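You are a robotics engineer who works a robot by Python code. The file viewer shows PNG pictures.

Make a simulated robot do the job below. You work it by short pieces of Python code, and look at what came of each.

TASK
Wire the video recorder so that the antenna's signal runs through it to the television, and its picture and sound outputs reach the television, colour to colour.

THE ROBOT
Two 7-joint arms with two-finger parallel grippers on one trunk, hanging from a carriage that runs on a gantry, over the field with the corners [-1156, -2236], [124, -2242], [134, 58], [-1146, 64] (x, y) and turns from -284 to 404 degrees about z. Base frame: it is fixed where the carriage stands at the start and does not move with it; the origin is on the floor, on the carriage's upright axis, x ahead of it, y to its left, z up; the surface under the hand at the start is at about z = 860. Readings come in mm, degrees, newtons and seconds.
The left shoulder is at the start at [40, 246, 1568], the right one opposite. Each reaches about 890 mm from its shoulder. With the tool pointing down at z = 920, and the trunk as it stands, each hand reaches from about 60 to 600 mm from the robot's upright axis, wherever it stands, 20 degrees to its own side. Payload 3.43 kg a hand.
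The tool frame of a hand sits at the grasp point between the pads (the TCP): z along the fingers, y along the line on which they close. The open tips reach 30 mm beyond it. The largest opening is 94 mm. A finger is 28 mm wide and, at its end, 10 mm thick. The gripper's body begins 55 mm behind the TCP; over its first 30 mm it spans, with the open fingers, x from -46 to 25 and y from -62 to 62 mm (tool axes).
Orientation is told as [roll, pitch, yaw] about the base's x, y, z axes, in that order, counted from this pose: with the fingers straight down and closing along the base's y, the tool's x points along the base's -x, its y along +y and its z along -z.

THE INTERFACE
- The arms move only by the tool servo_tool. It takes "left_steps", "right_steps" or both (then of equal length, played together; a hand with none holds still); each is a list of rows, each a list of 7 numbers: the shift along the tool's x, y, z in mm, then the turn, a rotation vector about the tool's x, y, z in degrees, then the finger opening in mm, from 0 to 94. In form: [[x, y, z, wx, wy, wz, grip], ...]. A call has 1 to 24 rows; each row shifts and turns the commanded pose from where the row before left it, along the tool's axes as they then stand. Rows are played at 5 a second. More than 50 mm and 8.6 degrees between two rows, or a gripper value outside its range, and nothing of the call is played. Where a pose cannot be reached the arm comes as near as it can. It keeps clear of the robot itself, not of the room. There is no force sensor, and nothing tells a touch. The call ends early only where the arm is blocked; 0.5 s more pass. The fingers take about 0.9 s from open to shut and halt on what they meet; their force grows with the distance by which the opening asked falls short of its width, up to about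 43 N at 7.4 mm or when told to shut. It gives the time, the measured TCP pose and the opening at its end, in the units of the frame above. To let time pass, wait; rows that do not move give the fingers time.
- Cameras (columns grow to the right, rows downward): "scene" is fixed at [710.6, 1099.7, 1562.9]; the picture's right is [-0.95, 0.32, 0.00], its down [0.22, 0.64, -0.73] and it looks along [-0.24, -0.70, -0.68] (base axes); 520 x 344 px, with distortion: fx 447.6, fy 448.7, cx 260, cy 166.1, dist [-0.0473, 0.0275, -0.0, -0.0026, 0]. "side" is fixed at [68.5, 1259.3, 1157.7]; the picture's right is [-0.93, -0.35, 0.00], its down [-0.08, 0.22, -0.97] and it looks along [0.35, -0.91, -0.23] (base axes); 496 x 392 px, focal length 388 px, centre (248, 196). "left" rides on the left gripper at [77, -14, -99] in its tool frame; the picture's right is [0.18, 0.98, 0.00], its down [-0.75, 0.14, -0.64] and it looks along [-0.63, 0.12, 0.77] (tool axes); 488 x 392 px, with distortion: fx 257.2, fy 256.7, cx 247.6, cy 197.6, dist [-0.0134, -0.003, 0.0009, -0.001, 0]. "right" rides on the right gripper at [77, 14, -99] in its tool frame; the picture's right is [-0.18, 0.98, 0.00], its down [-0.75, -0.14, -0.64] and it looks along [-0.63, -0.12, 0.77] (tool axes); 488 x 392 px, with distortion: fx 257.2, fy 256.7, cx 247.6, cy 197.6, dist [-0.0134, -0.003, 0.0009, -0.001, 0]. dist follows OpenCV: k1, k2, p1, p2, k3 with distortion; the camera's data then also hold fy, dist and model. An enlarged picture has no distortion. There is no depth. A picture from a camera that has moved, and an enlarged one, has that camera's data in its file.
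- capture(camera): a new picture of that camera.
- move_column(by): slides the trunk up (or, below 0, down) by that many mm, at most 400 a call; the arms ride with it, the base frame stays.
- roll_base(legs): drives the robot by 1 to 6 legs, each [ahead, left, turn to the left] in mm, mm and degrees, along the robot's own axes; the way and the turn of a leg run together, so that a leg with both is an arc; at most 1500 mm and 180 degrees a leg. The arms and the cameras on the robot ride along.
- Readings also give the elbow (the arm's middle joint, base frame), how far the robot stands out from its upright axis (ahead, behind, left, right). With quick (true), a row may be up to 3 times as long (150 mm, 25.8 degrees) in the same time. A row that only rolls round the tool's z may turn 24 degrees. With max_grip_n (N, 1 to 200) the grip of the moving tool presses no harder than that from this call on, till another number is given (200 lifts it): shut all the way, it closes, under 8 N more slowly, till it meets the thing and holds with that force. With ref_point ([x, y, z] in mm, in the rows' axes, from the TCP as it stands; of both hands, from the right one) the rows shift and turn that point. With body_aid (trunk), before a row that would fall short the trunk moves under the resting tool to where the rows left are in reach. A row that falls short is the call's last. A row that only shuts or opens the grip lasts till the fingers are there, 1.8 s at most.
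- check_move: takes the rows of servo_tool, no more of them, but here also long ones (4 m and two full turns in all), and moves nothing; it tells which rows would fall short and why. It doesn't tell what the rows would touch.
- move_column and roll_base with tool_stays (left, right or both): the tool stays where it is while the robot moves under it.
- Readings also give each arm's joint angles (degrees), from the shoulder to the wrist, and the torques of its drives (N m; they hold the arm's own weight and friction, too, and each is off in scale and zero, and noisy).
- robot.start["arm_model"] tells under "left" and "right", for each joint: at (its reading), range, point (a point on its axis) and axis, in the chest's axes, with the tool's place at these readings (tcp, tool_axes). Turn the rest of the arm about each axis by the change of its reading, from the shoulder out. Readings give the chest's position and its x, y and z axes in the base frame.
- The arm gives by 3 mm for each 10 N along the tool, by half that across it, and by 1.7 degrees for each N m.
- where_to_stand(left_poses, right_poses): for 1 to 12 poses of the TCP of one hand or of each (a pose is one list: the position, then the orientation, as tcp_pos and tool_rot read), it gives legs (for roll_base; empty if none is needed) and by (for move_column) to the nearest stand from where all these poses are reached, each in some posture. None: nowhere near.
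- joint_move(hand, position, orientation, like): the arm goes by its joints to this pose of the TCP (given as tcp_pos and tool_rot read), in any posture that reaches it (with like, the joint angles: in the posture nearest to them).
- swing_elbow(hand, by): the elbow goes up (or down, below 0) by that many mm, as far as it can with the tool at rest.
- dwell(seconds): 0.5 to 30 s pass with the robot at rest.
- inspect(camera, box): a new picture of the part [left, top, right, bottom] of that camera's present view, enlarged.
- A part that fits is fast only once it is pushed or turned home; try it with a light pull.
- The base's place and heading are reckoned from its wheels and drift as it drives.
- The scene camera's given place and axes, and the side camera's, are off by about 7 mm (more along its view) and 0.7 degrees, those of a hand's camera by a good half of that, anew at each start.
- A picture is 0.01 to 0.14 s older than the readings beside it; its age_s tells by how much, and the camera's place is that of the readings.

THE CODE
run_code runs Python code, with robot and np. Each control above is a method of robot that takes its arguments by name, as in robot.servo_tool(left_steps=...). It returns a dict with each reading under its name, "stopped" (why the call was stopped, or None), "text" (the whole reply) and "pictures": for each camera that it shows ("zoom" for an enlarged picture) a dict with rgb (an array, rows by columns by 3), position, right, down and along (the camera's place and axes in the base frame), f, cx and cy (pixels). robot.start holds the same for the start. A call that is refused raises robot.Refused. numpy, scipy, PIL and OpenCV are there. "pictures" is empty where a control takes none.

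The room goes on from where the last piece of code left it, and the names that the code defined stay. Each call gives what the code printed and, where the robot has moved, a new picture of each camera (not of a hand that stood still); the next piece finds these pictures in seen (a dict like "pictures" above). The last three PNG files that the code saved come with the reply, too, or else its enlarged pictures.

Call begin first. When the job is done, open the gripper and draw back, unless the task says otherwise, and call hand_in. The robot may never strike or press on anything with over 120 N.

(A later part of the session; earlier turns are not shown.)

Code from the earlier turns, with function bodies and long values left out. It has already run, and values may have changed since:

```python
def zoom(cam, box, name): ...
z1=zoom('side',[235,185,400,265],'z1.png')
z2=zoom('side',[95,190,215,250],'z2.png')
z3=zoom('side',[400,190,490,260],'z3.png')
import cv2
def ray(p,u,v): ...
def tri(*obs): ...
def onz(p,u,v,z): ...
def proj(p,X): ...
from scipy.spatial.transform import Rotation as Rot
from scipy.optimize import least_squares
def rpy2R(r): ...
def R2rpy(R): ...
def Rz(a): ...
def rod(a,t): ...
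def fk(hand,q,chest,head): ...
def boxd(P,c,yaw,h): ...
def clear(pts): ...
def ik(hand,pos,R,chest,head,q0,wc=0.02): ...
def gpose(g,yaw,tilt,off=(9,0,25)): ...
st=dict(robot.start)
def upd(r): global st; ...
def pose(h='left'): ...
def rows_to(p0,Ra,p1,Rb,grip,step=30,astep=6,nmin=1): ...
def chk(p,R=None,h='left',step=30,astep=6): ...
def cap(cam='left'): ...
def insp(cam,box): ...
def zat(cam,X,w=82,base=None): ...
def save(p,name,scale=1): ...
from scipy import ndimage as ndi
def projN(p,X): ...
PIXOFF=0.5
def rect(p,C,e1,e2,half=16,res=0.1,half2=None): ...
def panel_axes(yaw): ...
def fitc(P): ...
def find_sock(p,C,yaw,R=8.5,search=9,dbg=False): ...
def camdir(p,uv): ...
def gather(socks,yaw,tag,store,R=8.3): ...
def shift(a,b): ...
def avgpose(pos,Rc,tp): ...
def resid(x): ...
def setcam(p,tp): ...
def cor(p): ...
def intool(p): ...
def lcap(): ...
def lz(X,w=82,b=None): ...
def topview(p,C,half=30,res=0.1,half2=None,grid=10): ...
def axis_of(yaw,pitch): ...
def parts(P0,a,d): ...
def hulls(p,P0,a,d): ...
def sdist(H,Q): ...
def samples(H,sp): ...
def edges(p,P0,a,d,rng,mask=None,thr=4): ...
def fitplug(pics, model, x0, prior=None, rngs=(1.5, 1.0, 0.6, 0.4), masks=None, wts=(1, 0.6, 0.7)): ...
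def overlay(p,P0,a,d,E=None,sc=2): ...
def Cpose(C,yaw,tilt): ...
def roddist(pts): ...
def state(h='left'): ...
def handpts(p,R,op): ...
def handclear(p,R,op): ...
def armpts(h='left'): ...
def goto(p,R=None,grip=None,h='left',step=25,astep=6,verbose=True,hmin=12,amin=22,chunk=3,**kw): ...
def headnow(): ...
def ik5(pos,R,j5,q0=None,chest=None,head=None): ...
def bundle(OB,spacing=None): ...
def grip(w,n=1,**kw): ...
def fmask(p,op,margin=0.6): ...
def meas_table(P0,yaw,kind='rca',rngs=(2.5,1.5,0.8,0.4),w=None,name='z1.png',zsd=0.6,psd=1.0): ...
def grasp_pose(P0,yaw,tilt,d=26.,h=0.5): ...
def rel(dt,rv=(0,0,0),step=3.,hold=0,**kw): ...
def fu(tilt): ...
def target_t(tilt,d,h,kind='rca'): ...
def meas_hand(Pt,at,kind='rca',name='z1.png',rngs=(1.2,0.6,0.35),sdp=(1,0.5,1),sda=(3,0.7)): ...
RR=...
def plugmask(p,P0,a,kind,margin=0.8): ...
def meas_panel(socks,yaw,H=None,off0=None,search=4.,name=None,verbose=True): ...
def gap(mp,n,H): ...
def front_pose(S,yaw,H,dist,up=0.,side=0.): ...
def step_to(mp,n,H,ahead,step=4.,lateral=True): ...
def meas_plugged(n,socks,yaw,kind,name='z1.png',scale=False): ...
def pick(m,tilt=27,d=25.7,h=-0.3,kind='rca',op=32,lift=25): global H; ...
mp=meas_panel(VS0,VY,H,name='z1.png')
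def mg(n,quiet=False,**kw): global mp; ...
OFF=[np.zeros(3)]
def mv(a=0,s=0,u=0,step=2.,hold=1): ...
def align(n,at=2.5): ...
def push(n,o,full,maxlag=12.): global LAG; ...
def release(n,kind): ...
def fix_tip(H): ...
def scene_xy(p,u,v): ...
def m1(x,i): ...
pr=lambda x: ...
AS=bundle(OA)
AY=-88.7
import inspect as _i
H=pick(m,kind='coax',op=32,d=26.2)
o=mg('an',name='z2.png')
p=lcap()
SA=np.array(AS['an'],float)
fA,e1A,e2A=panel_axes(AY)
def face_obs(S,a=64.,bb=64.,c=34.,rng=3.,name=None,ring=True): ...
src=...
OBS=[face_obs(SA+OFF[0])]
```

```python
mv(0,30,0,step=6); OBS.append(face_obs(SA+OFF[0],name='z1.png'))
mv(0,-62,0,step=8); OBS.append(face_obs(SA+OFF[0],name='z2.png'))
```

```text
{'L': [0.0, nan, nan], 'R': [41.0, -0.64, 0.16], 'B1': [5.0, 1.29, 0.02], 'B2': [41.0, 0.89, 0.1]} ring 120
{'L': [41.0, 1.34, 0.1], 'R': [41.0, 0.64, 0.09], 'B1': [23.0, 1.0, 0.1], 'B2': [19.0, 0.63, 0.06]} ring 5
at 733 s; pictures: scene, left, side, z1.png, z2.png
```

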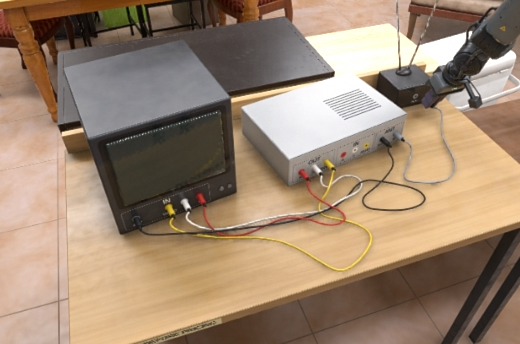

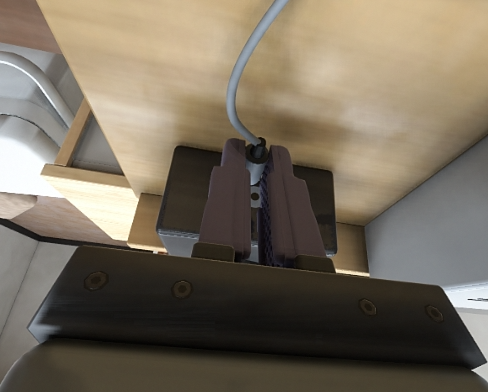

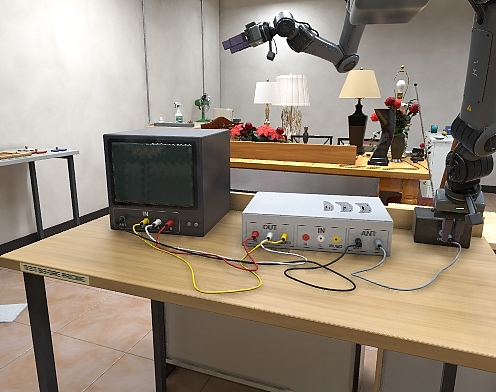

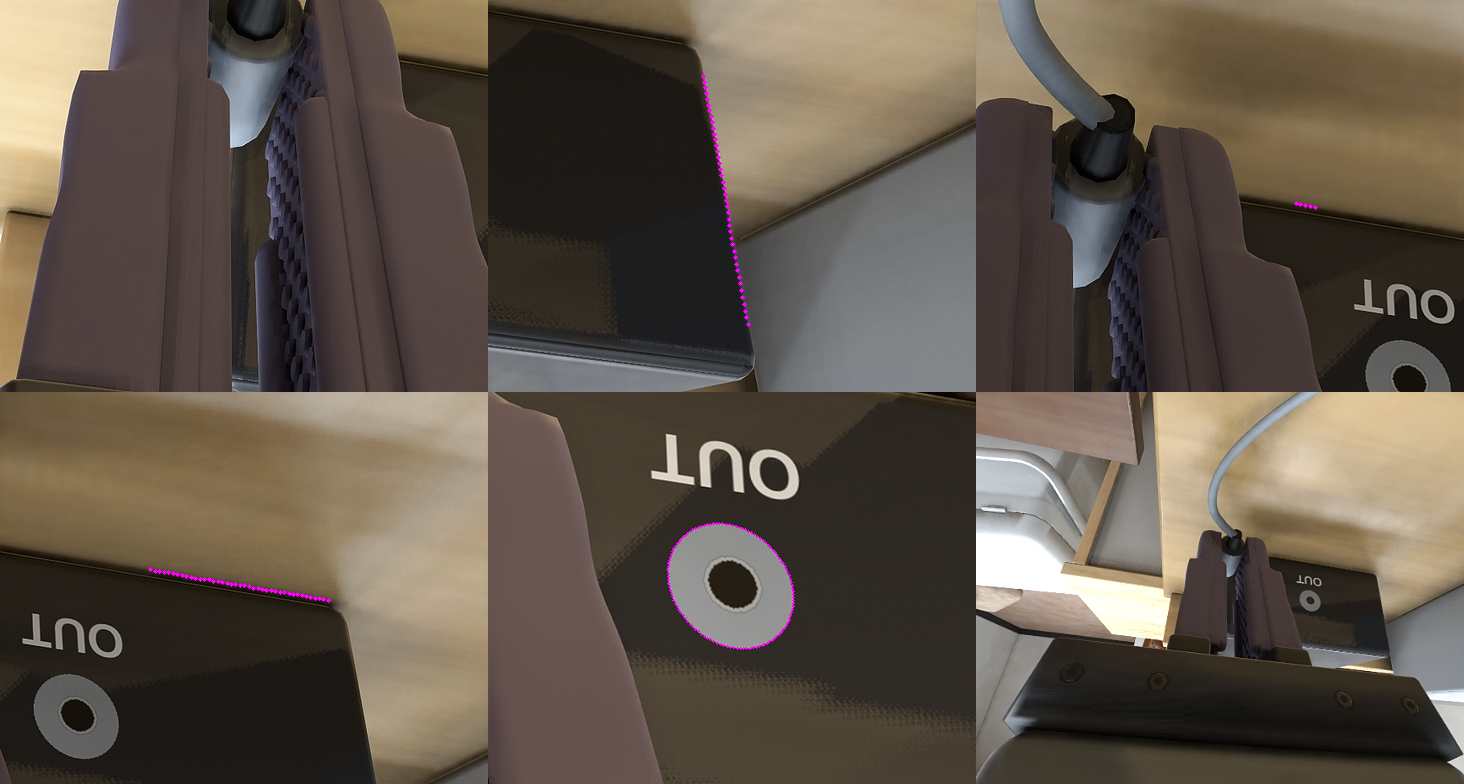

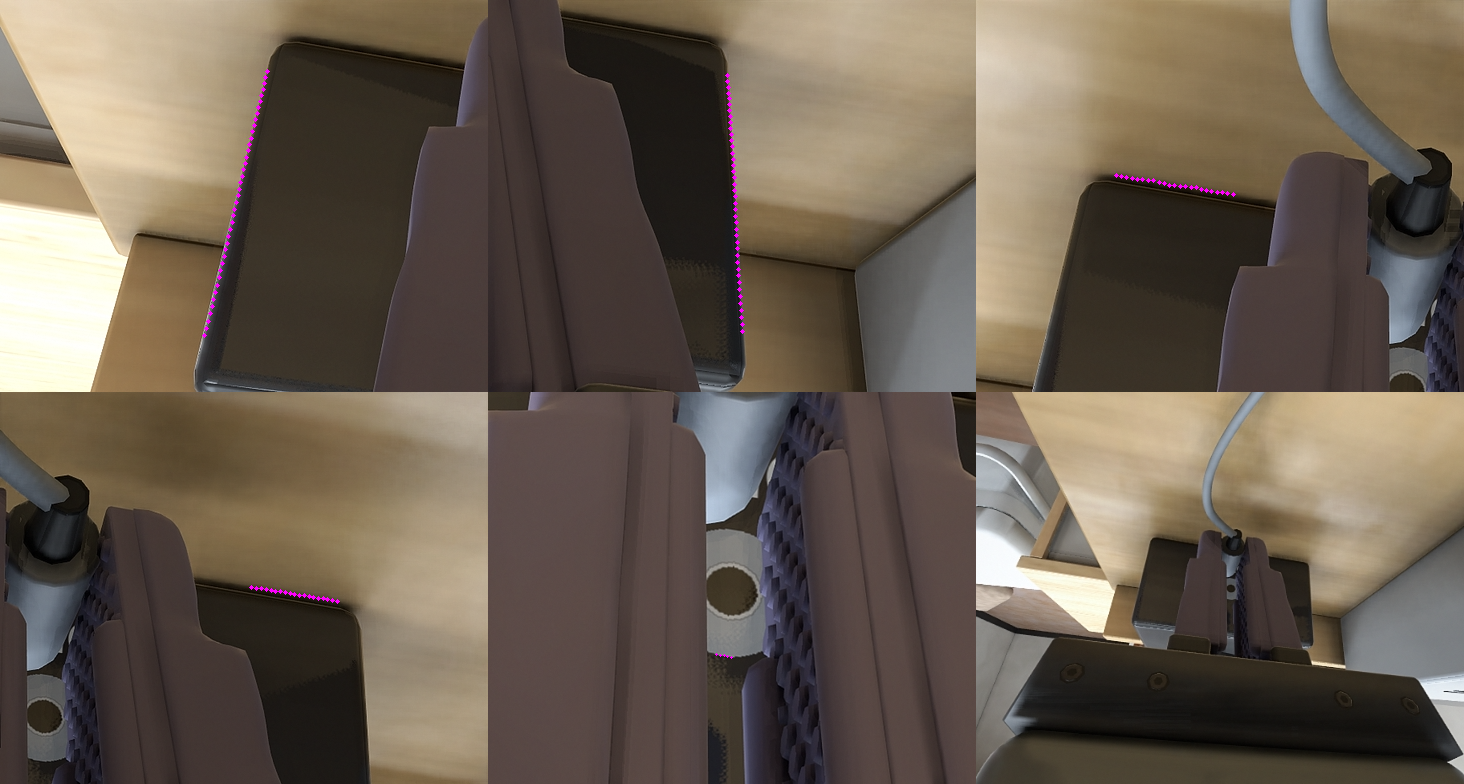

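```python
def _samp(z,X):
    uv=projN(z,X)-PIXOFF
    return np.stack([ndi.map_coordinates(z['I'][...,k],[uv[...,1],uv[...,0]],order=1,mode='nearest') for k in range(3)],-1)
def add_ridge(o,S):
    rays=[]
    for k in ('B1','B2'):
        Dr=o[k]
        if len(Dr)<3: continue
        z=o['z'+k]; Xe=o['C']+Dr; v=np.median((Xe-S)@e2A); Xe=Xe+(v-(Xe-S)@e2A)[:,None]*e2A
        tt=np.arange(-3.5,0.0,0.05); 
        X=Xe[:,None,None,:]+tt[None,:,None,None]*e2A+np.linspace(-1,1,5)[None,None,:,None]*e1A
        V=_samp(z,X).sum(-1).mean(-1); Lp=V[:,8:-8]-0.5*(V[:,:-16]+V[:,16:]); t2=tt[8:-8]; jj=Lp.argmax(1); gm=Lp.max(1)
        w=np.maximum(Lp-0.5*gm[:,None],0)*(np.abs(t2[None]-t2[jj][:,None])<0.3)+1e-9; off=(w*t2).sum(1)/w.sum(1)
        ok=(gm>2)&(jj>0)&(jj<len(t2)-1)
        rays.append((Xe+off[:,None]*e2A-o['C'])[ok]); o[k+'r']=(int(ok.sum()),round(float(np.median(off[ok]+v)),2) if ok.any() else None,round(float(np.std(off[ok])),2) if ok.any() else None,round(float(np.median(gm)),1))
    o['Bh']=np.concatenate(rays) if rays else np.zeros((0,3))
S0=SA+OFF[0]
for o in OBS:
    add_ridge(o,S0); print(o.get('B1r'),o.get('B2r'))
def face_res(o,S,yaw,G,dv):
    a,bb,rho,c,rr=G; f,e1,e2=panel_axes(yaw); Q=Rot.from_rotvec(np.radians(dv[3:])).as_matrix()
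    C=o['pp']+dv[:3]+Q@(o['C']-o['pp']); out={}
    for k,sg,hw in (('L',1,a),('R',-1,bb)):
        D=o[k]@Q.T
        if len(D)==0: continue
        A=S+sg*(hw-rho)*e1+rho*f; n=np.cross(D,e2); n/=np.linalg.norm(n,axis=1)[:,None]; n*=np.sign(n@(sg*e1))[:,None]
        out[k]=(n@(C-A)-rho)/0.12*min(1,np.sqrt(6/len(D)))
    D=o['Bh']@Q.T
    if len(D):
        A=S+c*e2+1.5*f; n=np.cross(D,e1); n/=np.linalg.norm(n,axis=1)[:,None]; n*=np.sign(n@e2)[:,None]
        out['B']=(n@(C-A))/0.12*min(1,np.sqrt(6/len(D)))
    D=o['ring']@Q.T
    if len(D):
        X=C+D*(((S-C)@f)/(D@f))[:,None]; out['ring']=(np.linalg.norm(X-S,axis=1)-rr)/0.07*min(1,np.sqrt(20/len(D)))
    return out
def rob(r,s=1.5): return np.sign(r)*np.sqrt(s*s*np.log1p((r/s)**2))
def face_bundle(OBS):
    x0=np.r_[S0,AY,65,65,4,33,RR['an'],np.zeros(6*len(OBS))]
    def fr(dx):
        x=x0+dx-1; r=[]
        for i,o in enumerate(OBS):
            dv=x[9+6*i:15+6*i]; r+=[rob(v) for v in face_res(o,x[:3],x[3],x[4:9],dv).values()]; r.append(dv/np.array([.6,.6,.6,.15,.15,.15]))
        r.append([(x[3]-AY)/0.5,(x[4]-x[5])/0.5,(x[6]-4)/1.5,(x[8]-RR['an'])/0.04])
        return np.concatenate(r)
    s=least_squares(fr,np.ones(len(x0)),diff_step=1e-3); x=x0+s.x-1; sd=np.sqrt(np.diag(np.linalg.inv(s.jac.T@s.jac)))
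    print('S',x[:3],'yaw',x[3],'G',x[4:9],'sd',sd[:9],'cost',s.cost)
    for i,o in enumerate(OBS):
        dv=x[9+6*i:15+6*i]; Q=Rot.from_rotvec(np.radians(dv[3:])).as_matrix(); tip=o['pp']+dv[:3]+Q@o['R']@H['tip']; f,e1,e2=panel_axes(x[3]); v=x[:3]-tip
        print(i,dv,'gap',np.array([v@f,v@e1,-v@e2]),{k:round(float(np.sqrt(np.mean(v**2))),2) for k,v in face_res(o,x[:3],x[3],x[4:9],dv).items()})
    return x
XB=face_bundle(OBS)
```

```text
(41, 32.43, 0.03, 31.6) None
(34, 33.18, 0.03, 32.5) (8, 32.84, 0.01, 30.0)
None (41, 34.17, 0.05, 27.7)
(5, 33.6, 0.02, 23.1) (41, 33.29, 0.07, 26.9)
(23, 33.33, 0.02, 32.0) (19, 33.04, 0.02, 28.6)
S [-65.41 215.68 836.38] yaw -89.0330716192959 G [64.45 64.62  4.43 34.54  8.59] sd [0.33 0.76 0.43 0.12 0.4  0.49 0.8  0.15 0.03] cost 16.6177052829346
Traceback (most recent call last):
  File "code105", line 51, in <module>
    XB=face_bundle(OBS)
  File "code105", line 48, in face_bundle
    dv=x[9+6*i:15+6*i]; Q=Rot.from_rotvec(np.radians(dv[3:])).as_matrix(); tip=o['pp']+dv[:3]+Q@o['R']@H['tip']; f,e1,e2=panel_axes(x[3]); v=x[:3]-tip
                                                                                              ~^~~~~~~
ValueError: matmul: Input operand 1 has a mismatch in its core dimension 0, with gufunc signature (n?,k),(k,m?)->(n?,m?) (size 0 is different from 3)
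at 733 s; pictures: none, as the robot has not moved
```

```python
exec(_i.getsource(face_bundle).replace("Q@o['R']@H['tip']","Q@o['b']['tool'][1]@H['tip']"))
XB=face_bundle(OBS)
def face_fit(o,Sg):
    x0=np.zeros(6)
    def fr(dx):
        dv=dx-1; r=[rob(v) for v in face_res(o,Sg,XB[3],XB[4:9],dv).values()]; r.append(dv/np.array([3,3,3,.15,.15,.15])); return np.concatenate(r)
    s=least_squares(fr,np.ones(6),diff_step=1e-3); dv=s.x-1
    Q=Rot.from_rotvec(np.radians(dv[3:])).as_matrix(); Rt=Q@o['b']['tool'][1]; tip=o['pp']+dv[:3]+Rt@H['tip']; f,e1,e2=panel_axes(XB[3]); v=Sg-tip
    return np.array([v@f,v@e1,-v@e2]),dv,Rt,s.cost
for o in OBS: print(face_fit(o,XB[:3])[:2])
```

```text
S [-65.41 215.68 836.38] yaw -89.0330716192959 G [64.45 64.62  4.43 34.54  8.59] sd [0.33 0.76 0.43 0.12 0.4  0.49 0.8  0.15 0.03] cost 16.6177052829346
0 [-0.47  0.49 -0.48  0.02 -0.01 -0.06] gap [21.36 32.93 -0.02] {'L': 0.13, 'B': 0.04, 'ring': 0.19}
1 [-0.39  0.26 -0.01 -0.04 -0.07  0.04] gap [20.62  0.54 -0.28] {'L': 0.27, 'R': 0.15, 'B': 0.06}
2 [ 0.58 -0.11  0.81 -0.16  0.01  0.03] gap [ 20.78 -40.86  -0.17] {'R': 0.24, 'B': 0.05}
3 [ 0.25 -0.17  0.17 -0.11  0.1   0.01] gap [ 20.55 -71.59   0.02] {'R': 0.28, 'B': 0.04, 'ring': 0.14}
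4 [ 0.09 -0.46 -0.46 -0.09 -0.04 -0.01] gap [20.87 -9.82 -0.12] {'L': 0.28, 'R': 0.26, 'B': 0.02, 'ring': 0.31}
(array([21.47, 32.92, -0.05]), array([-0.52,  0.61, -0.47, -0.01, -0.02, -0.02]))
(array([20.62,  0.52, -0.27]), array([-0.43,  0.27, -0.02, -0.04, -0.08,  0.06]))
(array([ 20.71, -40.74,  -0.25]), array([ 0.77, -0.21,  0.95, -0.09,  0.08, -0.01]))
(array([ 20.48, -71.56,   0.03]), array([ 0.27, -0.24,  0.17, -0.1 ,  0.11,  0.02]))
(array([20.85, -9.83, -0.1 ]), array([ 0.08, -0.48, -0.47, -0.09, -0.05, -0.  ]))
at 733 s; pictures: none, as the robot has not moved
```

```python
mg_ring=mg
exec(_i.getsource(face_bundle)) if False else None
import io,contextlib
def mg(n,quiet=False,name=None,**kw):
    global mp,LASTO
    Sg=XB[:3]+OFF[0]
    with contextlib.redirect_stdout(io.StringIO()):
        o=face_obs(Sg,a=62.7,bb=62.7,c=34.8,name=name)
    add_ridge(o,Sg); LASTO=o
    g,dv,Rt,cost=face_fit(o,Sg); f,e1,e2=panel_axes(XB[3]); OFF[0]=OFF[0]-dv[:3]
    mp=dict(f=Rt.T@f,e1=Rt.T@e1,up=-Rt.T@e2,off=OFF[0].copy(),b=o['b'])
    if not quiet: print('  gap',g,'ang',np.degrees([H['at']@mp['e1'],H['at']@mp['up']]),'off',mp['off'],'n',[len(o[k]) for k in('L','R','Bh','ring')],'cost %.1f'%cost,'tq2,6',st['left_joint torques'][1],st['left_joint torques'][5])
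    return g
CUR=({'an':XB[:3]},XB[3]); OFF[0]=np.zeros(3)
o=mg('an')
mv(o[0]-10,o[1],o[2],step=4); o=mg('an',name='z1.png')
H2=meas_hand(H['Pt'],H['at'],'coax',name=None)
```

```text
gap [20.88 -9.84 -0.18] ang [-0.76 -0.2 ] off [-0.07  0.48  0.35] n [41, 41, 41, 5] cost 3.5 tq2,6 7.86 0.34
  gap [10.4   0.13  0.14] ang [-0.6  -0.25] off [-0.58 -0.51  0.02] n [41, 41, 62, 2] cost 4.5 tq2,6 6.86 0.27
in hand [-13.65   0.15  36.12  26.23   0.11] n 65 med 0.042 sd [0.51 0.21 0.62 0.54 0.41] tip [-21.77   0.16  40.13] open 12.1
at 734 s; pictures: scene, left, side, z1.png
```

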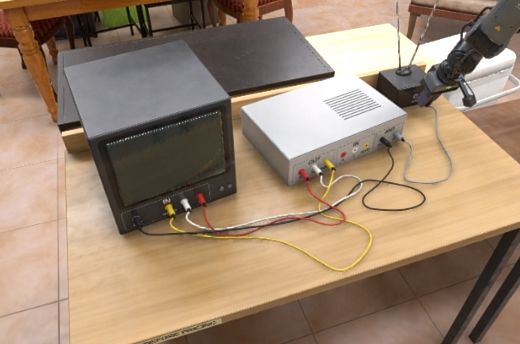

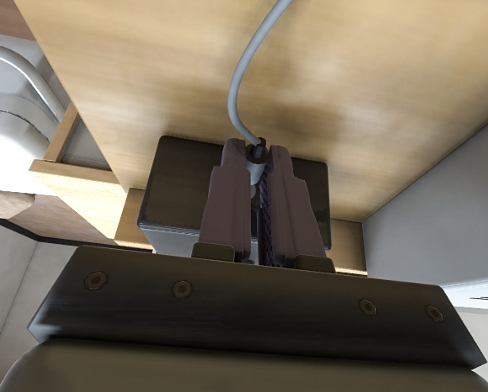

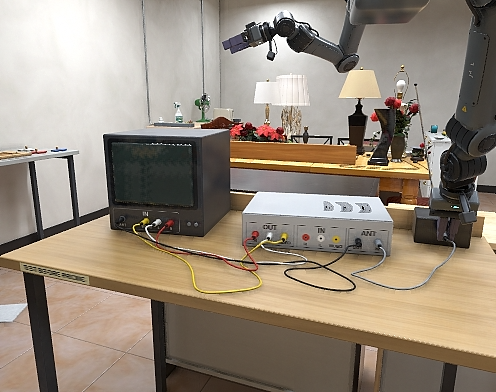

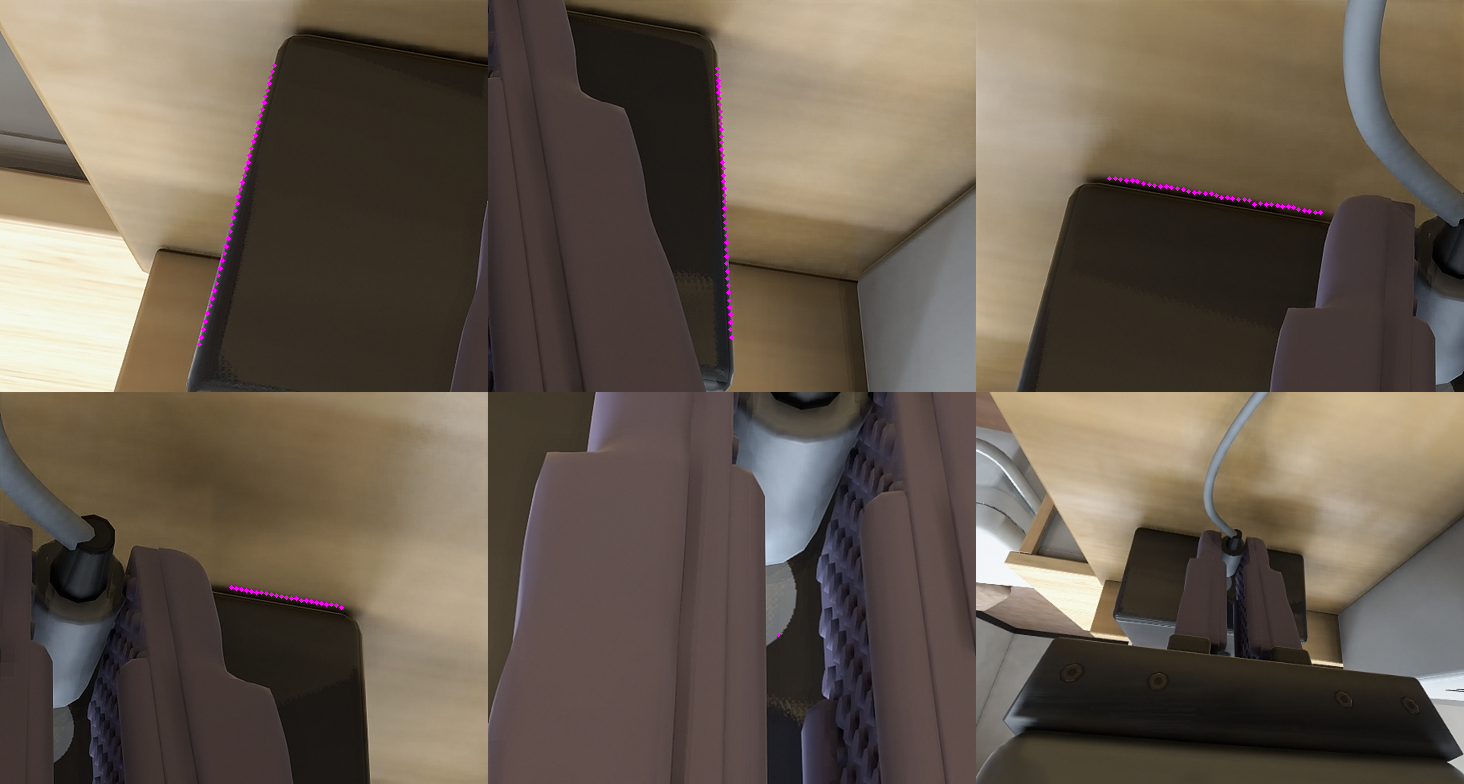

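```python
o=align('an')
ok=push('an',o,9.05,maxlag=13.5); print(ok,LAG)
mg('an',name='z1.png')
```

```text
gap [10.41  0.14  0.14] ang [-0.59 -0.24] off [-0.61 -0.52  0.02] n [41, 41, 62, 3] cost 4.3 tq2,6 6.86 0.27
  gap [7.14 0.03 0.06] ang [-0.63 -0.25] off [-0.91 -0.04 -0.01] n [41, 41, 64, 3] cost 4.8 tq2,6 6.16 0.34
  gap [ 2.26 -0.38  0.34] ang [-0.6  -0.25] off [-0.47  0.16  0.38] n [41, 41, 66, 5] cost 5.0 tq2,6 6.57 0.23
  gap [ 2.25 -0.16  0.36] ang [-0.64 -0.26] off [-0.45  0.17  0.39] n [41, 41, 66, 5] cost 4.9 tq2,6 6.8 0.32
  gap [ 2.33 -0.21  0.37] ang [-0.64 -0.26] off [-0.5  0.2  0.4] n [41, 41, 66, 4] cost 5.0 tq2,6 7.07 0.3
  gap [ 2.32 -0.18 -0.67] ang [-0.62 -0.28] off [-0.08  0.31  0.2 ] n [41, 41, 66, 4] cost 5.6 tq2,6 6.73 0.37
  gap [ 2.39 -0.24 -0.61] ang [-0.62 -0.3 ] off [-0.02  0.3   0.14] n [41, 41, 66, 5] cost 5.7 tq2,6 6.59 0.26
  gap [2.28 0.29 0.2 ] ang [-0.63 -0.28] off [0.26 0.51 0.  ] n [41, 41, 65, 4] cost 5.2 tq2,6 7.41 0.43
  gap [2.2  0.25 0.13] ang [-0.63 -0.27] off [0.26 0.54 0.01] n [41, 41, 66, 4] cost 5.3 tq2,6 6.86 0.32
cmd 1.2  gap [ 1.24 -0.12  0.21] ang [-0.61 -0.26] off [-0.58  0.04 -0.45] n [41, 41, 67, 4] cost 4.7 tq2,6 6.43 0.32
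cmd 0.2  gap [0.02 0.3  0.08] ang [-0.56 -0.3 ] off [-0.65  0.35  0.18] n [41, 41, 67, 5] cost 5.3 tq2,6 6.2 0.29
cmd -0.8  gap [-0.65  0.14  0.09] ang [-0.58 -0.29] off [-0.38  0.84 -0.5 ] n [41, 41, 67, 4] cost 5.6 tq2,6 6.27 0.36
cmd -1.8  gap [-1.14  0.15  0.09] ang [-0.56 -0.39] off [-0.57  1.22 -0.11] n [41, 41, 68, 5] cost 5.3 tq2,6 5.44 0.56
cmd -2.8  gap [-1.45  0.17  0.1 ] ang [-0.52 -0.41] off [-0.37  0.24 -0.14] n [41, 41, 68, 5] cost 5.6 tq2,6 4.64 0.61
cmd -3.8  gap [-2.07  0.16  0.1 ] ang [-0.53 -0.49] off [-0.16  0.24 -0.57] n [41, 41, 68, 5] cost 5.4 tq2,6 4.64 0.77
cmd -5.3  gap [-2.77  0.17  0.12] ang [-0.53 -0.54] off [ 0.44  0.54 -0.53] n [41, 41, 69, 5] cost 5.5 tq2,6 4.02 0.86
cmd -6.8  gap [-3.02  0.17  0.11] ang [-0.51 -0.67] off [-0.32  0.07 -0.58] n [41, 41, 69, 6] cost 5.6 tq2,6 3.12 1.13
cmd -8.3  gap [-4.08  0.14  0.2 ] ang [-0.53 -0.73] off [-0.02  0.62  0.53] n [41, 41, 69, 2] cost 5.3 tq2,6 2.47 1.19
cmd -9.8  gap [-4.38  0.16  0.14] ang [-0.5  -0.86] off [-0.06  0.62  0.4 ] n [41, 41, 69, 5] cost 5.9 tq2,6 1.77 1.28
cmd -11.3  gap [-4.75  0.16  0.16] ang [-0.51 -0.97] off [-0.8  -0.06 -0.7 ] n [41, 41, 69, 5] cost 6.7 tq2,6 1.13 1.41
cmd -12.8  gap [-5.41  0.17  0.37] ang [-0.79 -0.76] off [-0.08 -0.59  0.92] n [41, 41, 81, 0] cost 3.5 tq2,6 1.19 1.48
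cmd -14.3  gap [-5.35  0.22  0.2 ] ang [-0.75 -1.04] off [ 0.37 -0.61  0.23] n [41, 41, 69, 5] cost 5.4 tq2,6 0.54 1.61
cmd -15.8  gap [-8.59  0.25  0.42] ang [-0.93 -0.84] off [ 0.91 -1.27  0.69] n [41, 41, 82, 0] cost 5.2 tq2,6 1.09 1.57
cmd -17.3  gap [-9.65  0.25  0.46] ang [-0.97 -0.84] off [ 0.97 -1.3   0.57] n [41, 41, 82, 0] cost 4.2 tq2,6 1.52 1.49
cmd -18.8  gap [-9.67  0.27  0.49] ang [-0.91 -1.03] off [ 0.48 -0.81  0.5 ] n [41, 41, 82, 0] cost 5.2 tq2,6 -0.16 1.67
cmd -20.3  gap [-9.65  0.26  0.53] ang [-0.87 -1.13] off [ 0.45 -1.68  0.12] n [41, 41, 82, 0] cost 4.5 tq2,6 -1.16 1.91
HOME
True 10.647780248284517
  gap [-9.64  0.26  0.51] ang [-0.88 -1.13] off [ 0.44 -1.69  0.11] n [41, 41, 82, 0] cost 4.5 tq2,6 -1.16 1.91
at 748 s; pictures: scene, left, side, z1.png
```

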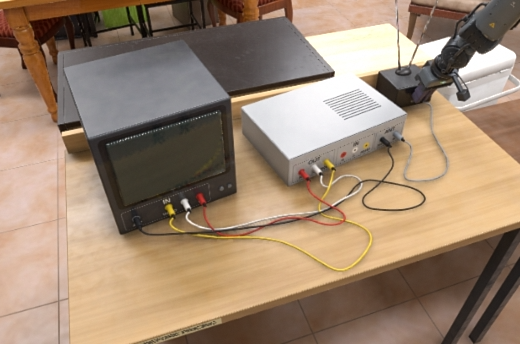

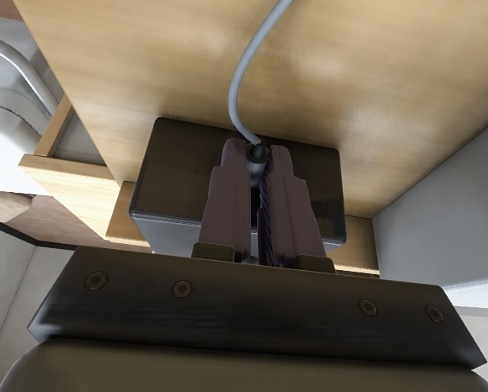

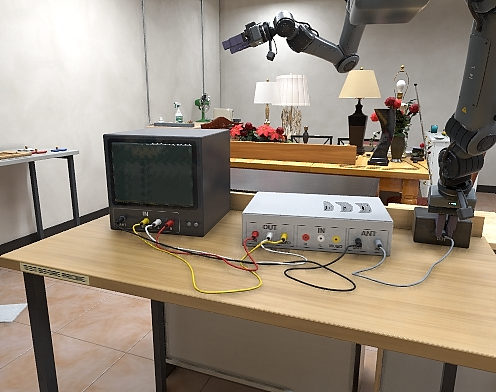

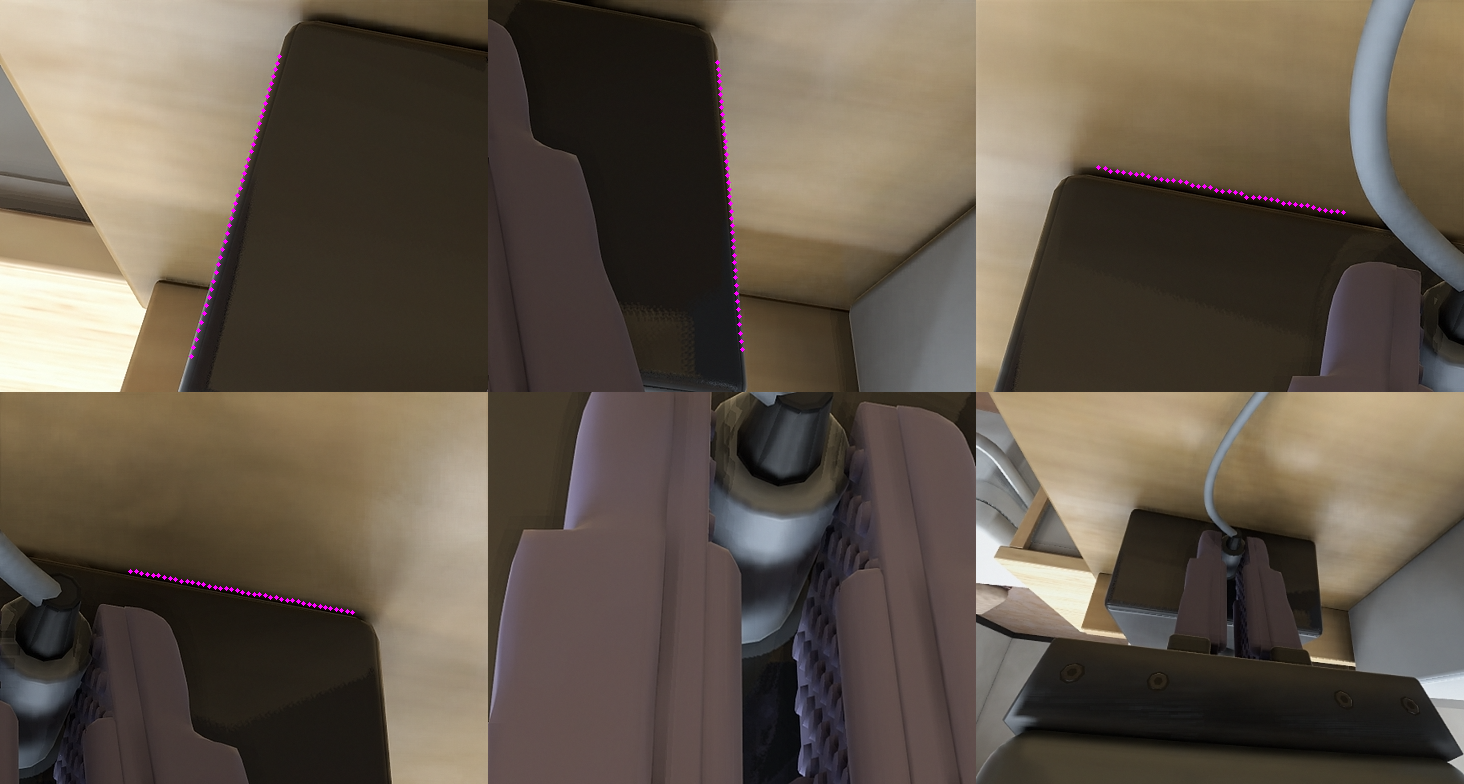

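```python
LAG=9.2
release('an','coax')
print(state())
p=lcap(); save(p,'cur.png',2)
```

```text
gap [-9.66  0.27  0.38] ang [-1.   -0.23] off [ 1.06 -0.88  0.39] n [41, 41, 81, 0] cost 5.0 tq2,6 5.49 0.51
  gap [-9.66  0.27  0.36] ang [-1.01 -0.17] off [ 1.09 -0.93  0.43] n [41, 41, 82, 0] cost 4.8 tq2,6 7.73 0.37
base [129.0, 53.0, 9.8] chest [ 124.6   53.8 1541.2] tcp [-64.6 268.4 899.8] [  0.  -26.2 -88.5] q [-45.2, 56.1, -59.4, 97.3, 5.7, -8.2, -31.6] elb [-57.0, 541.7, 1379.2] TVclear [565.74 552.97 549.42 555.42] rod 233
[array([ 134.12,  231.3 , 1541.2 ]), array([ 121.53,  303.21, 1541.2 ]), array([  67.33,  379.36, 1501.25]), array([ -61.05,  541.4 , 1381.04]), array([ -76.33,  395.79, 1136.8 ]), array([ -69.38,  353.31, 1071.53]), array([ -68.75,  329.07, 1022.16])]
at 755 s; pictures: scene, left, side, cur.png
```

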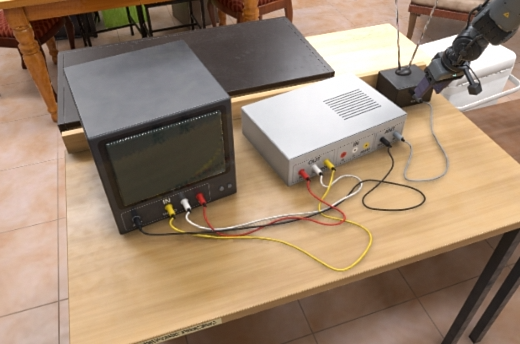

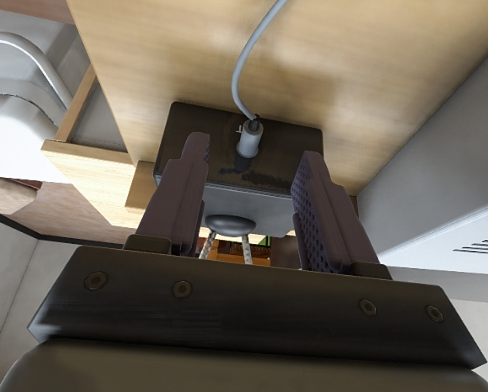

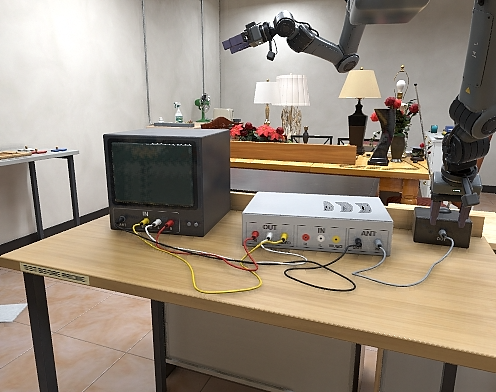

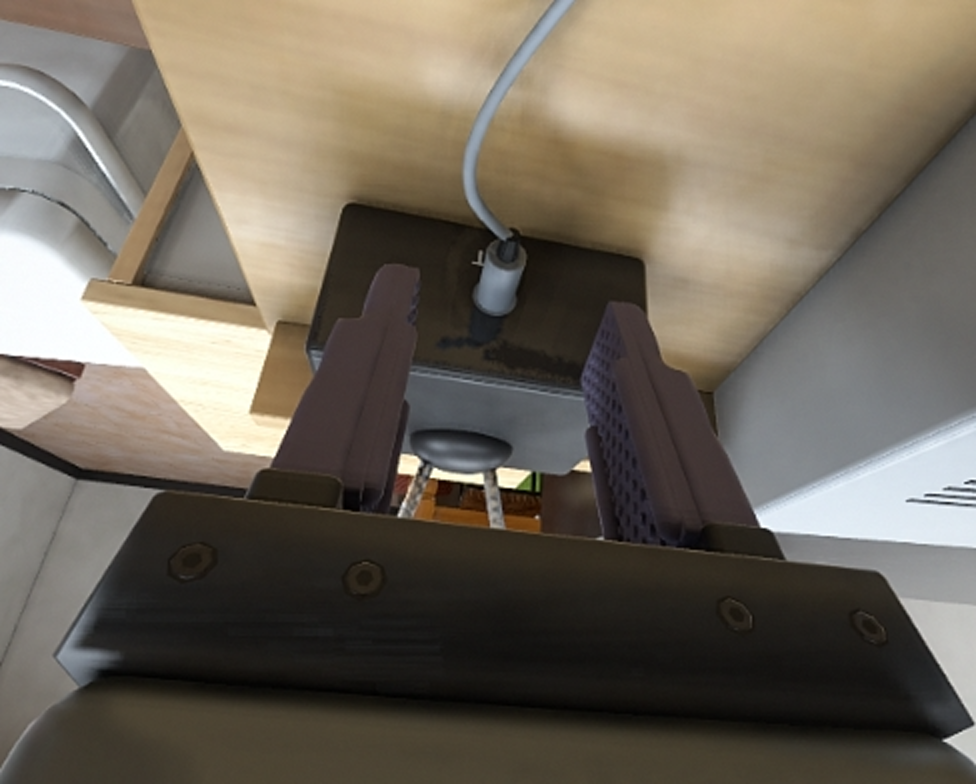

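```python
try:
    meas_plugged('an',{'an':XB[:3]+OFF[0]},XB[3],'coax',name='z1.png')
except Exception as e: print('fit',e)
goto([-40,380,980],step=15)
goto([60,480,1060],rpy2R([0,-20,-80]),step=20)
print(state())
```

```text
fit need at least one array to concatenate
base [129.0, 53.0, 9.8] chest [ 124.6   53.7 1541.2] tcp [-39.7 379.7 981.1] [  0.  -26.2 -88.5] q [-51.7, 79.9, -56.3, 109.7, 10.3, -0.5, -20.9] elb [9.4, 616.8, 1476.5] TVclear [567.85 549.42 535.14 532.3 ] rod 327
base [129.0, 53.0, 9.8] chest [ 125.    51.4 1544.2] tcp [  58.9  480.8 1059.7] [ -0.1 -20.  -80.2] q [-48.2, 105.8, -58.1, 121.0, 18.8, 0.8, 2.1] elb [124.4, 640.8, 1577.1] TVclear [569.79 518.5  485.88 469.12] rod 377
base [129.0, 53.0, 9.8] chest [ 125.    51.4 1544.2] tcp [  58.9  480.8 1059.7] [ -0.1 -20.  -80.2] q [-48.2, 105.8, -58.1, 121.0, 18.8, 0.8, 2.1] elb [124.4, 640.8, 1577.1] TVclear [569.79 518.5  485.88 469.12] rod 377
[array([ 134.52,  228.9 , 1544.2 ]), array([ 121.93,  300.81, 1544.2 ]), array([ 125.35,  400.71, 1562.65]), array([ 124.19,  639.46, 1576.34]), array([  44.49,  569.97, 1311.94]), array([  48.7 ,  544.68, 1238.08]), array([  51.77,  526.17, 1186.38])]
at 761 s; pictures: scene, left, side, 3079_zoom.png
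```

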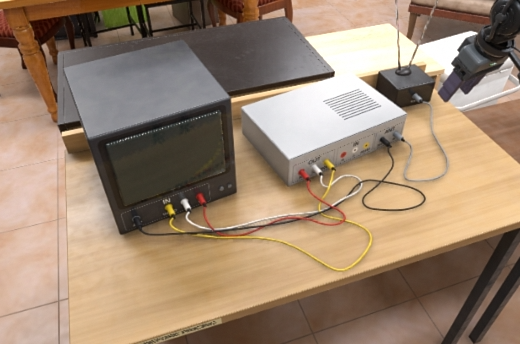

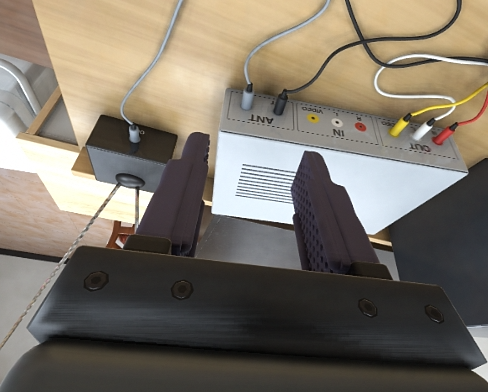

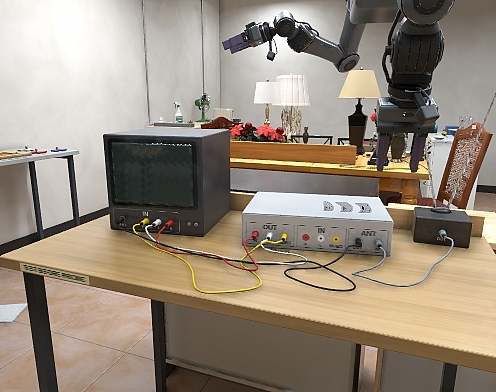

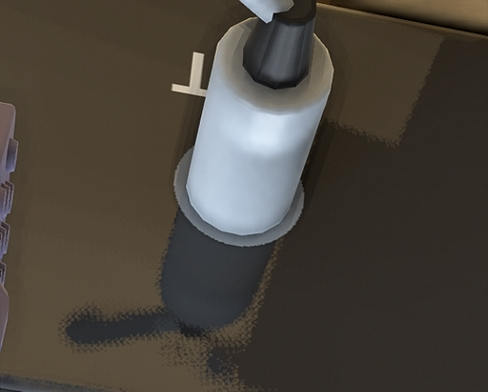

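```python
a1=insp('side',[235,185,400,265]); a2=insp('side',[95,190,215,250]); a3=insp('side',[400,190,490,260])
for n,(x,y) in {'VCR':(z1,a1),'TV':(z2,a2),'ANT':(z3,a3)}.items():
    try: print(n,shift(x,y))
    except Exception as e: print(n,e)
def rs(p,w=620): 
    im=p['rgb']; return cv2.resize(im,(w,int(im.shape[0]*w/im.shape[1])),interpolation=cv2.INTER_CUBIC)
save(np.vstack([np.hstack([rs(x),rs(y)]) for x,y in((z1,a1),(z2,a2),(z3,a3))]),'z1.png',1)
b1=insp('scene',[120,170,240,250]); b2=insp('scene',[285,140,355,200]); b3=insp('scene',[360,80,440,165])
save(np.hstack([cv2.resize(b['rgb'],(int(b['rgb'].shape[1]*400/b['rgb'].shape[0]),400)) for b in(b1,b2,b3)]),'z2.png',1)
c1=insp('left',[100,70,310,180]); c2=insp('left',[340,60,488,170])
save(np.hstack([cv2.resize(b['rgb'],(int(b['rgb'].shape[1]*400/b['rgb'].shape[0]),400)) for b in(c1,c2)]),'z3.png',1)
```

```text
VCR OpenCV(4.12.0) :-1: error: (-5:Bad argument) in function 'cvtColor'
> Overload resolution failed:
>  - src is not a numpy array, neither a scalar
>  - Expected Ptr<cv::UMat> for argument 'src'

TV OpenCV(4.12.0) :-1: error: (-5:Bad argument) in function 'cvtColor'
> Overload resolution failed:
>  - src is not a numpy array, neither a scalar
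>  - Expected Ptr<cv::UMat> for argument 'src'

ANT OpenCV(4.12.0) :-1: error: (-5:Bad argument) in function 'cvtColor'
> Overload resolution failed:
>  - src is not a numpy array, neither a scalar
>  - Expected Ptr<cv::UMat> for argument 'src'
at 761 s; pictures: z1.png, z2.png, z3.png
```

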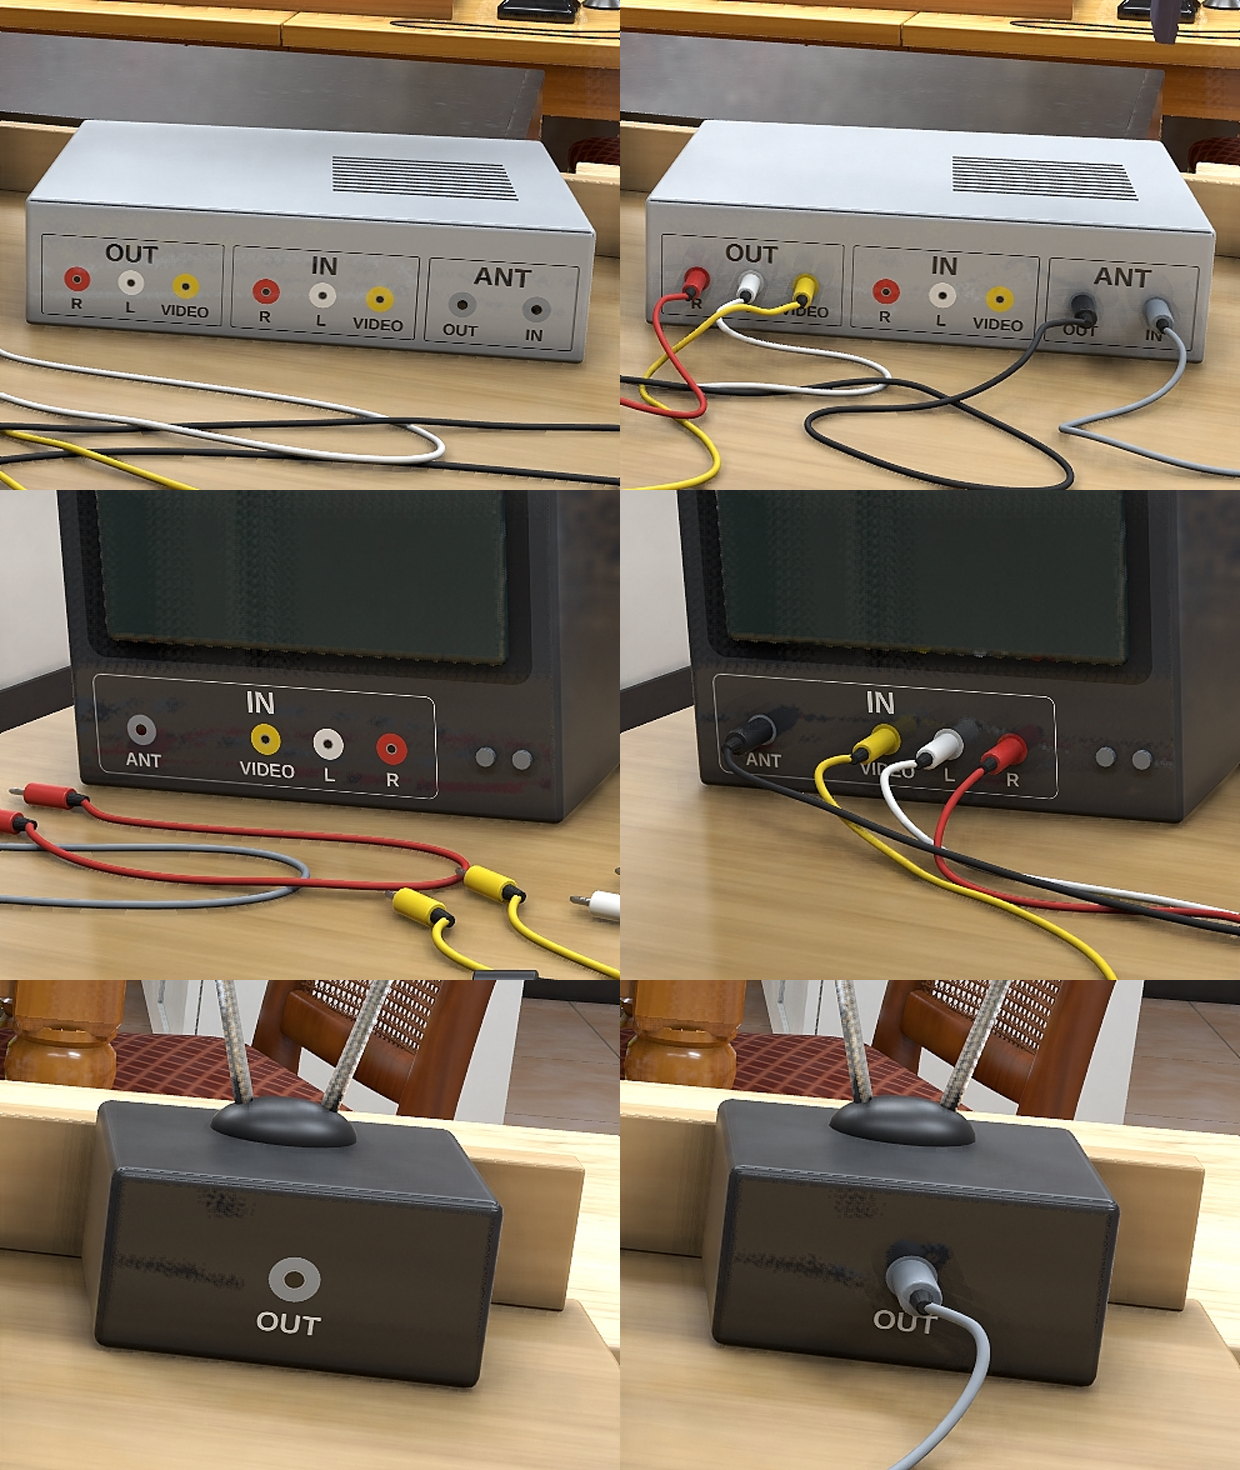

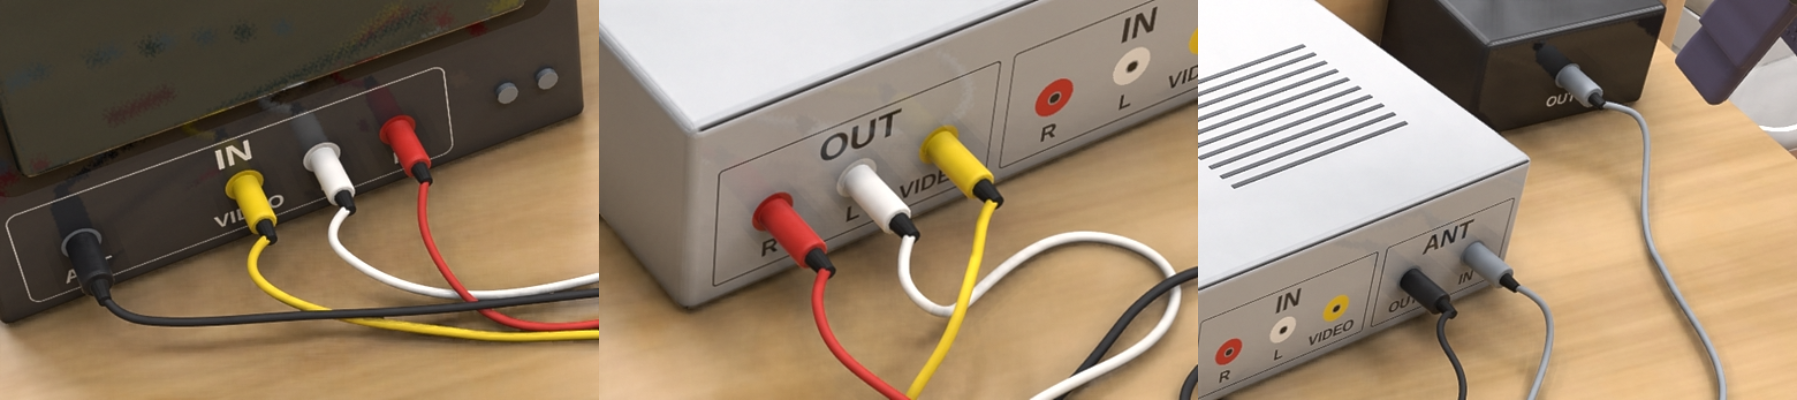

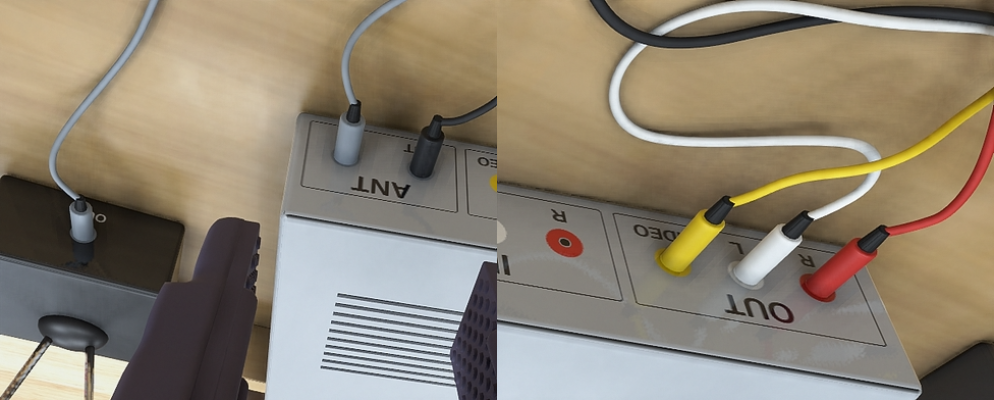

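```python
grip(94,3)
upd(robot.dwell(seconds=3))
print(state()); print(st.get('right_opening'),st.get('left_opening'),pose('right')[0])
a=insp('side',[90,180,490,320]); save(a,'z1.png',2)
```

```text
base [129.0, 53.0, 9.8] chest [ 125.    51.5 1544.2] tcp [  59.   480.9 1059.6] [  0.  -20.  -80.4] q [-48.2, 105.7, -58.1, 121.0, 18.8, 0.8, 2.1] elb [126.1, 639.9, 1576.1] TVclear [569.78 518.53 485.91 469.15] rod 377
[array([ 134.52,  229.  , 1544.2 ]), array([ 121.93,  300.91, 1544.2 ]), array([ 125.21,  400.84, 1562.53]), array([ 123.75,  639.6 , 1575.96]), array([  44.19,  569.7 , 1311.62]), array([  48.45,  544.34, 1237.79]), array([  51.55,  525.77, 1186.11])]
94.1 93.9 [ 639.8 -106.5 1354.3]
at 765 s; pictures: scene, left, side, z1.png
```

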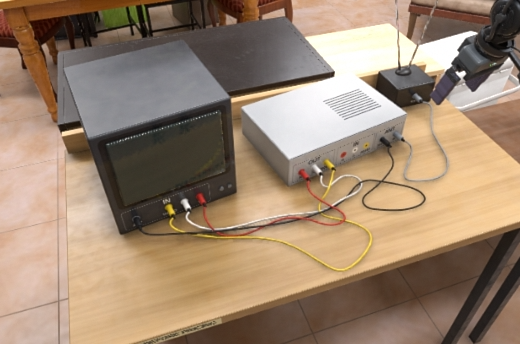

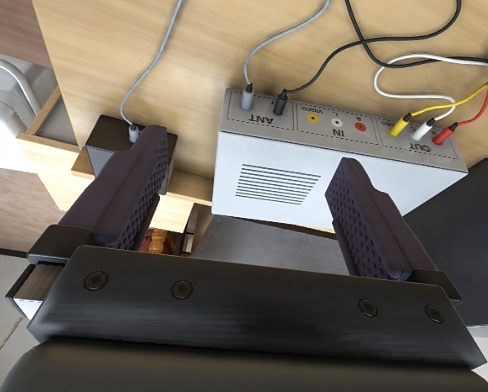

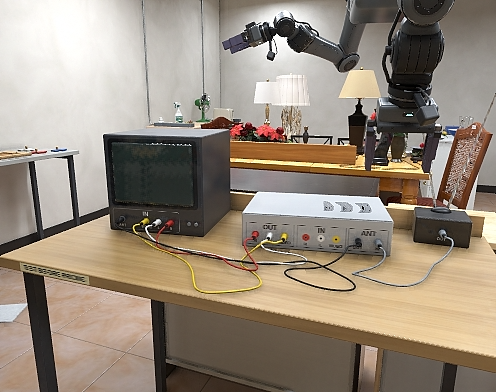

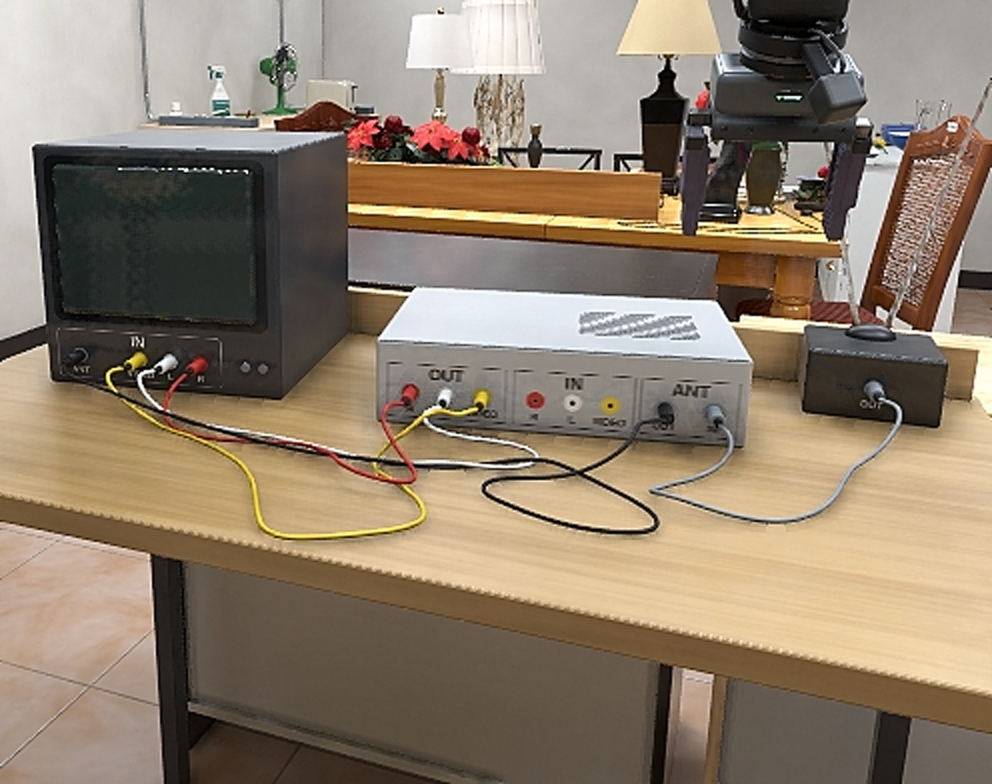

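Request:
hand_in()

```text
Handed in.
```

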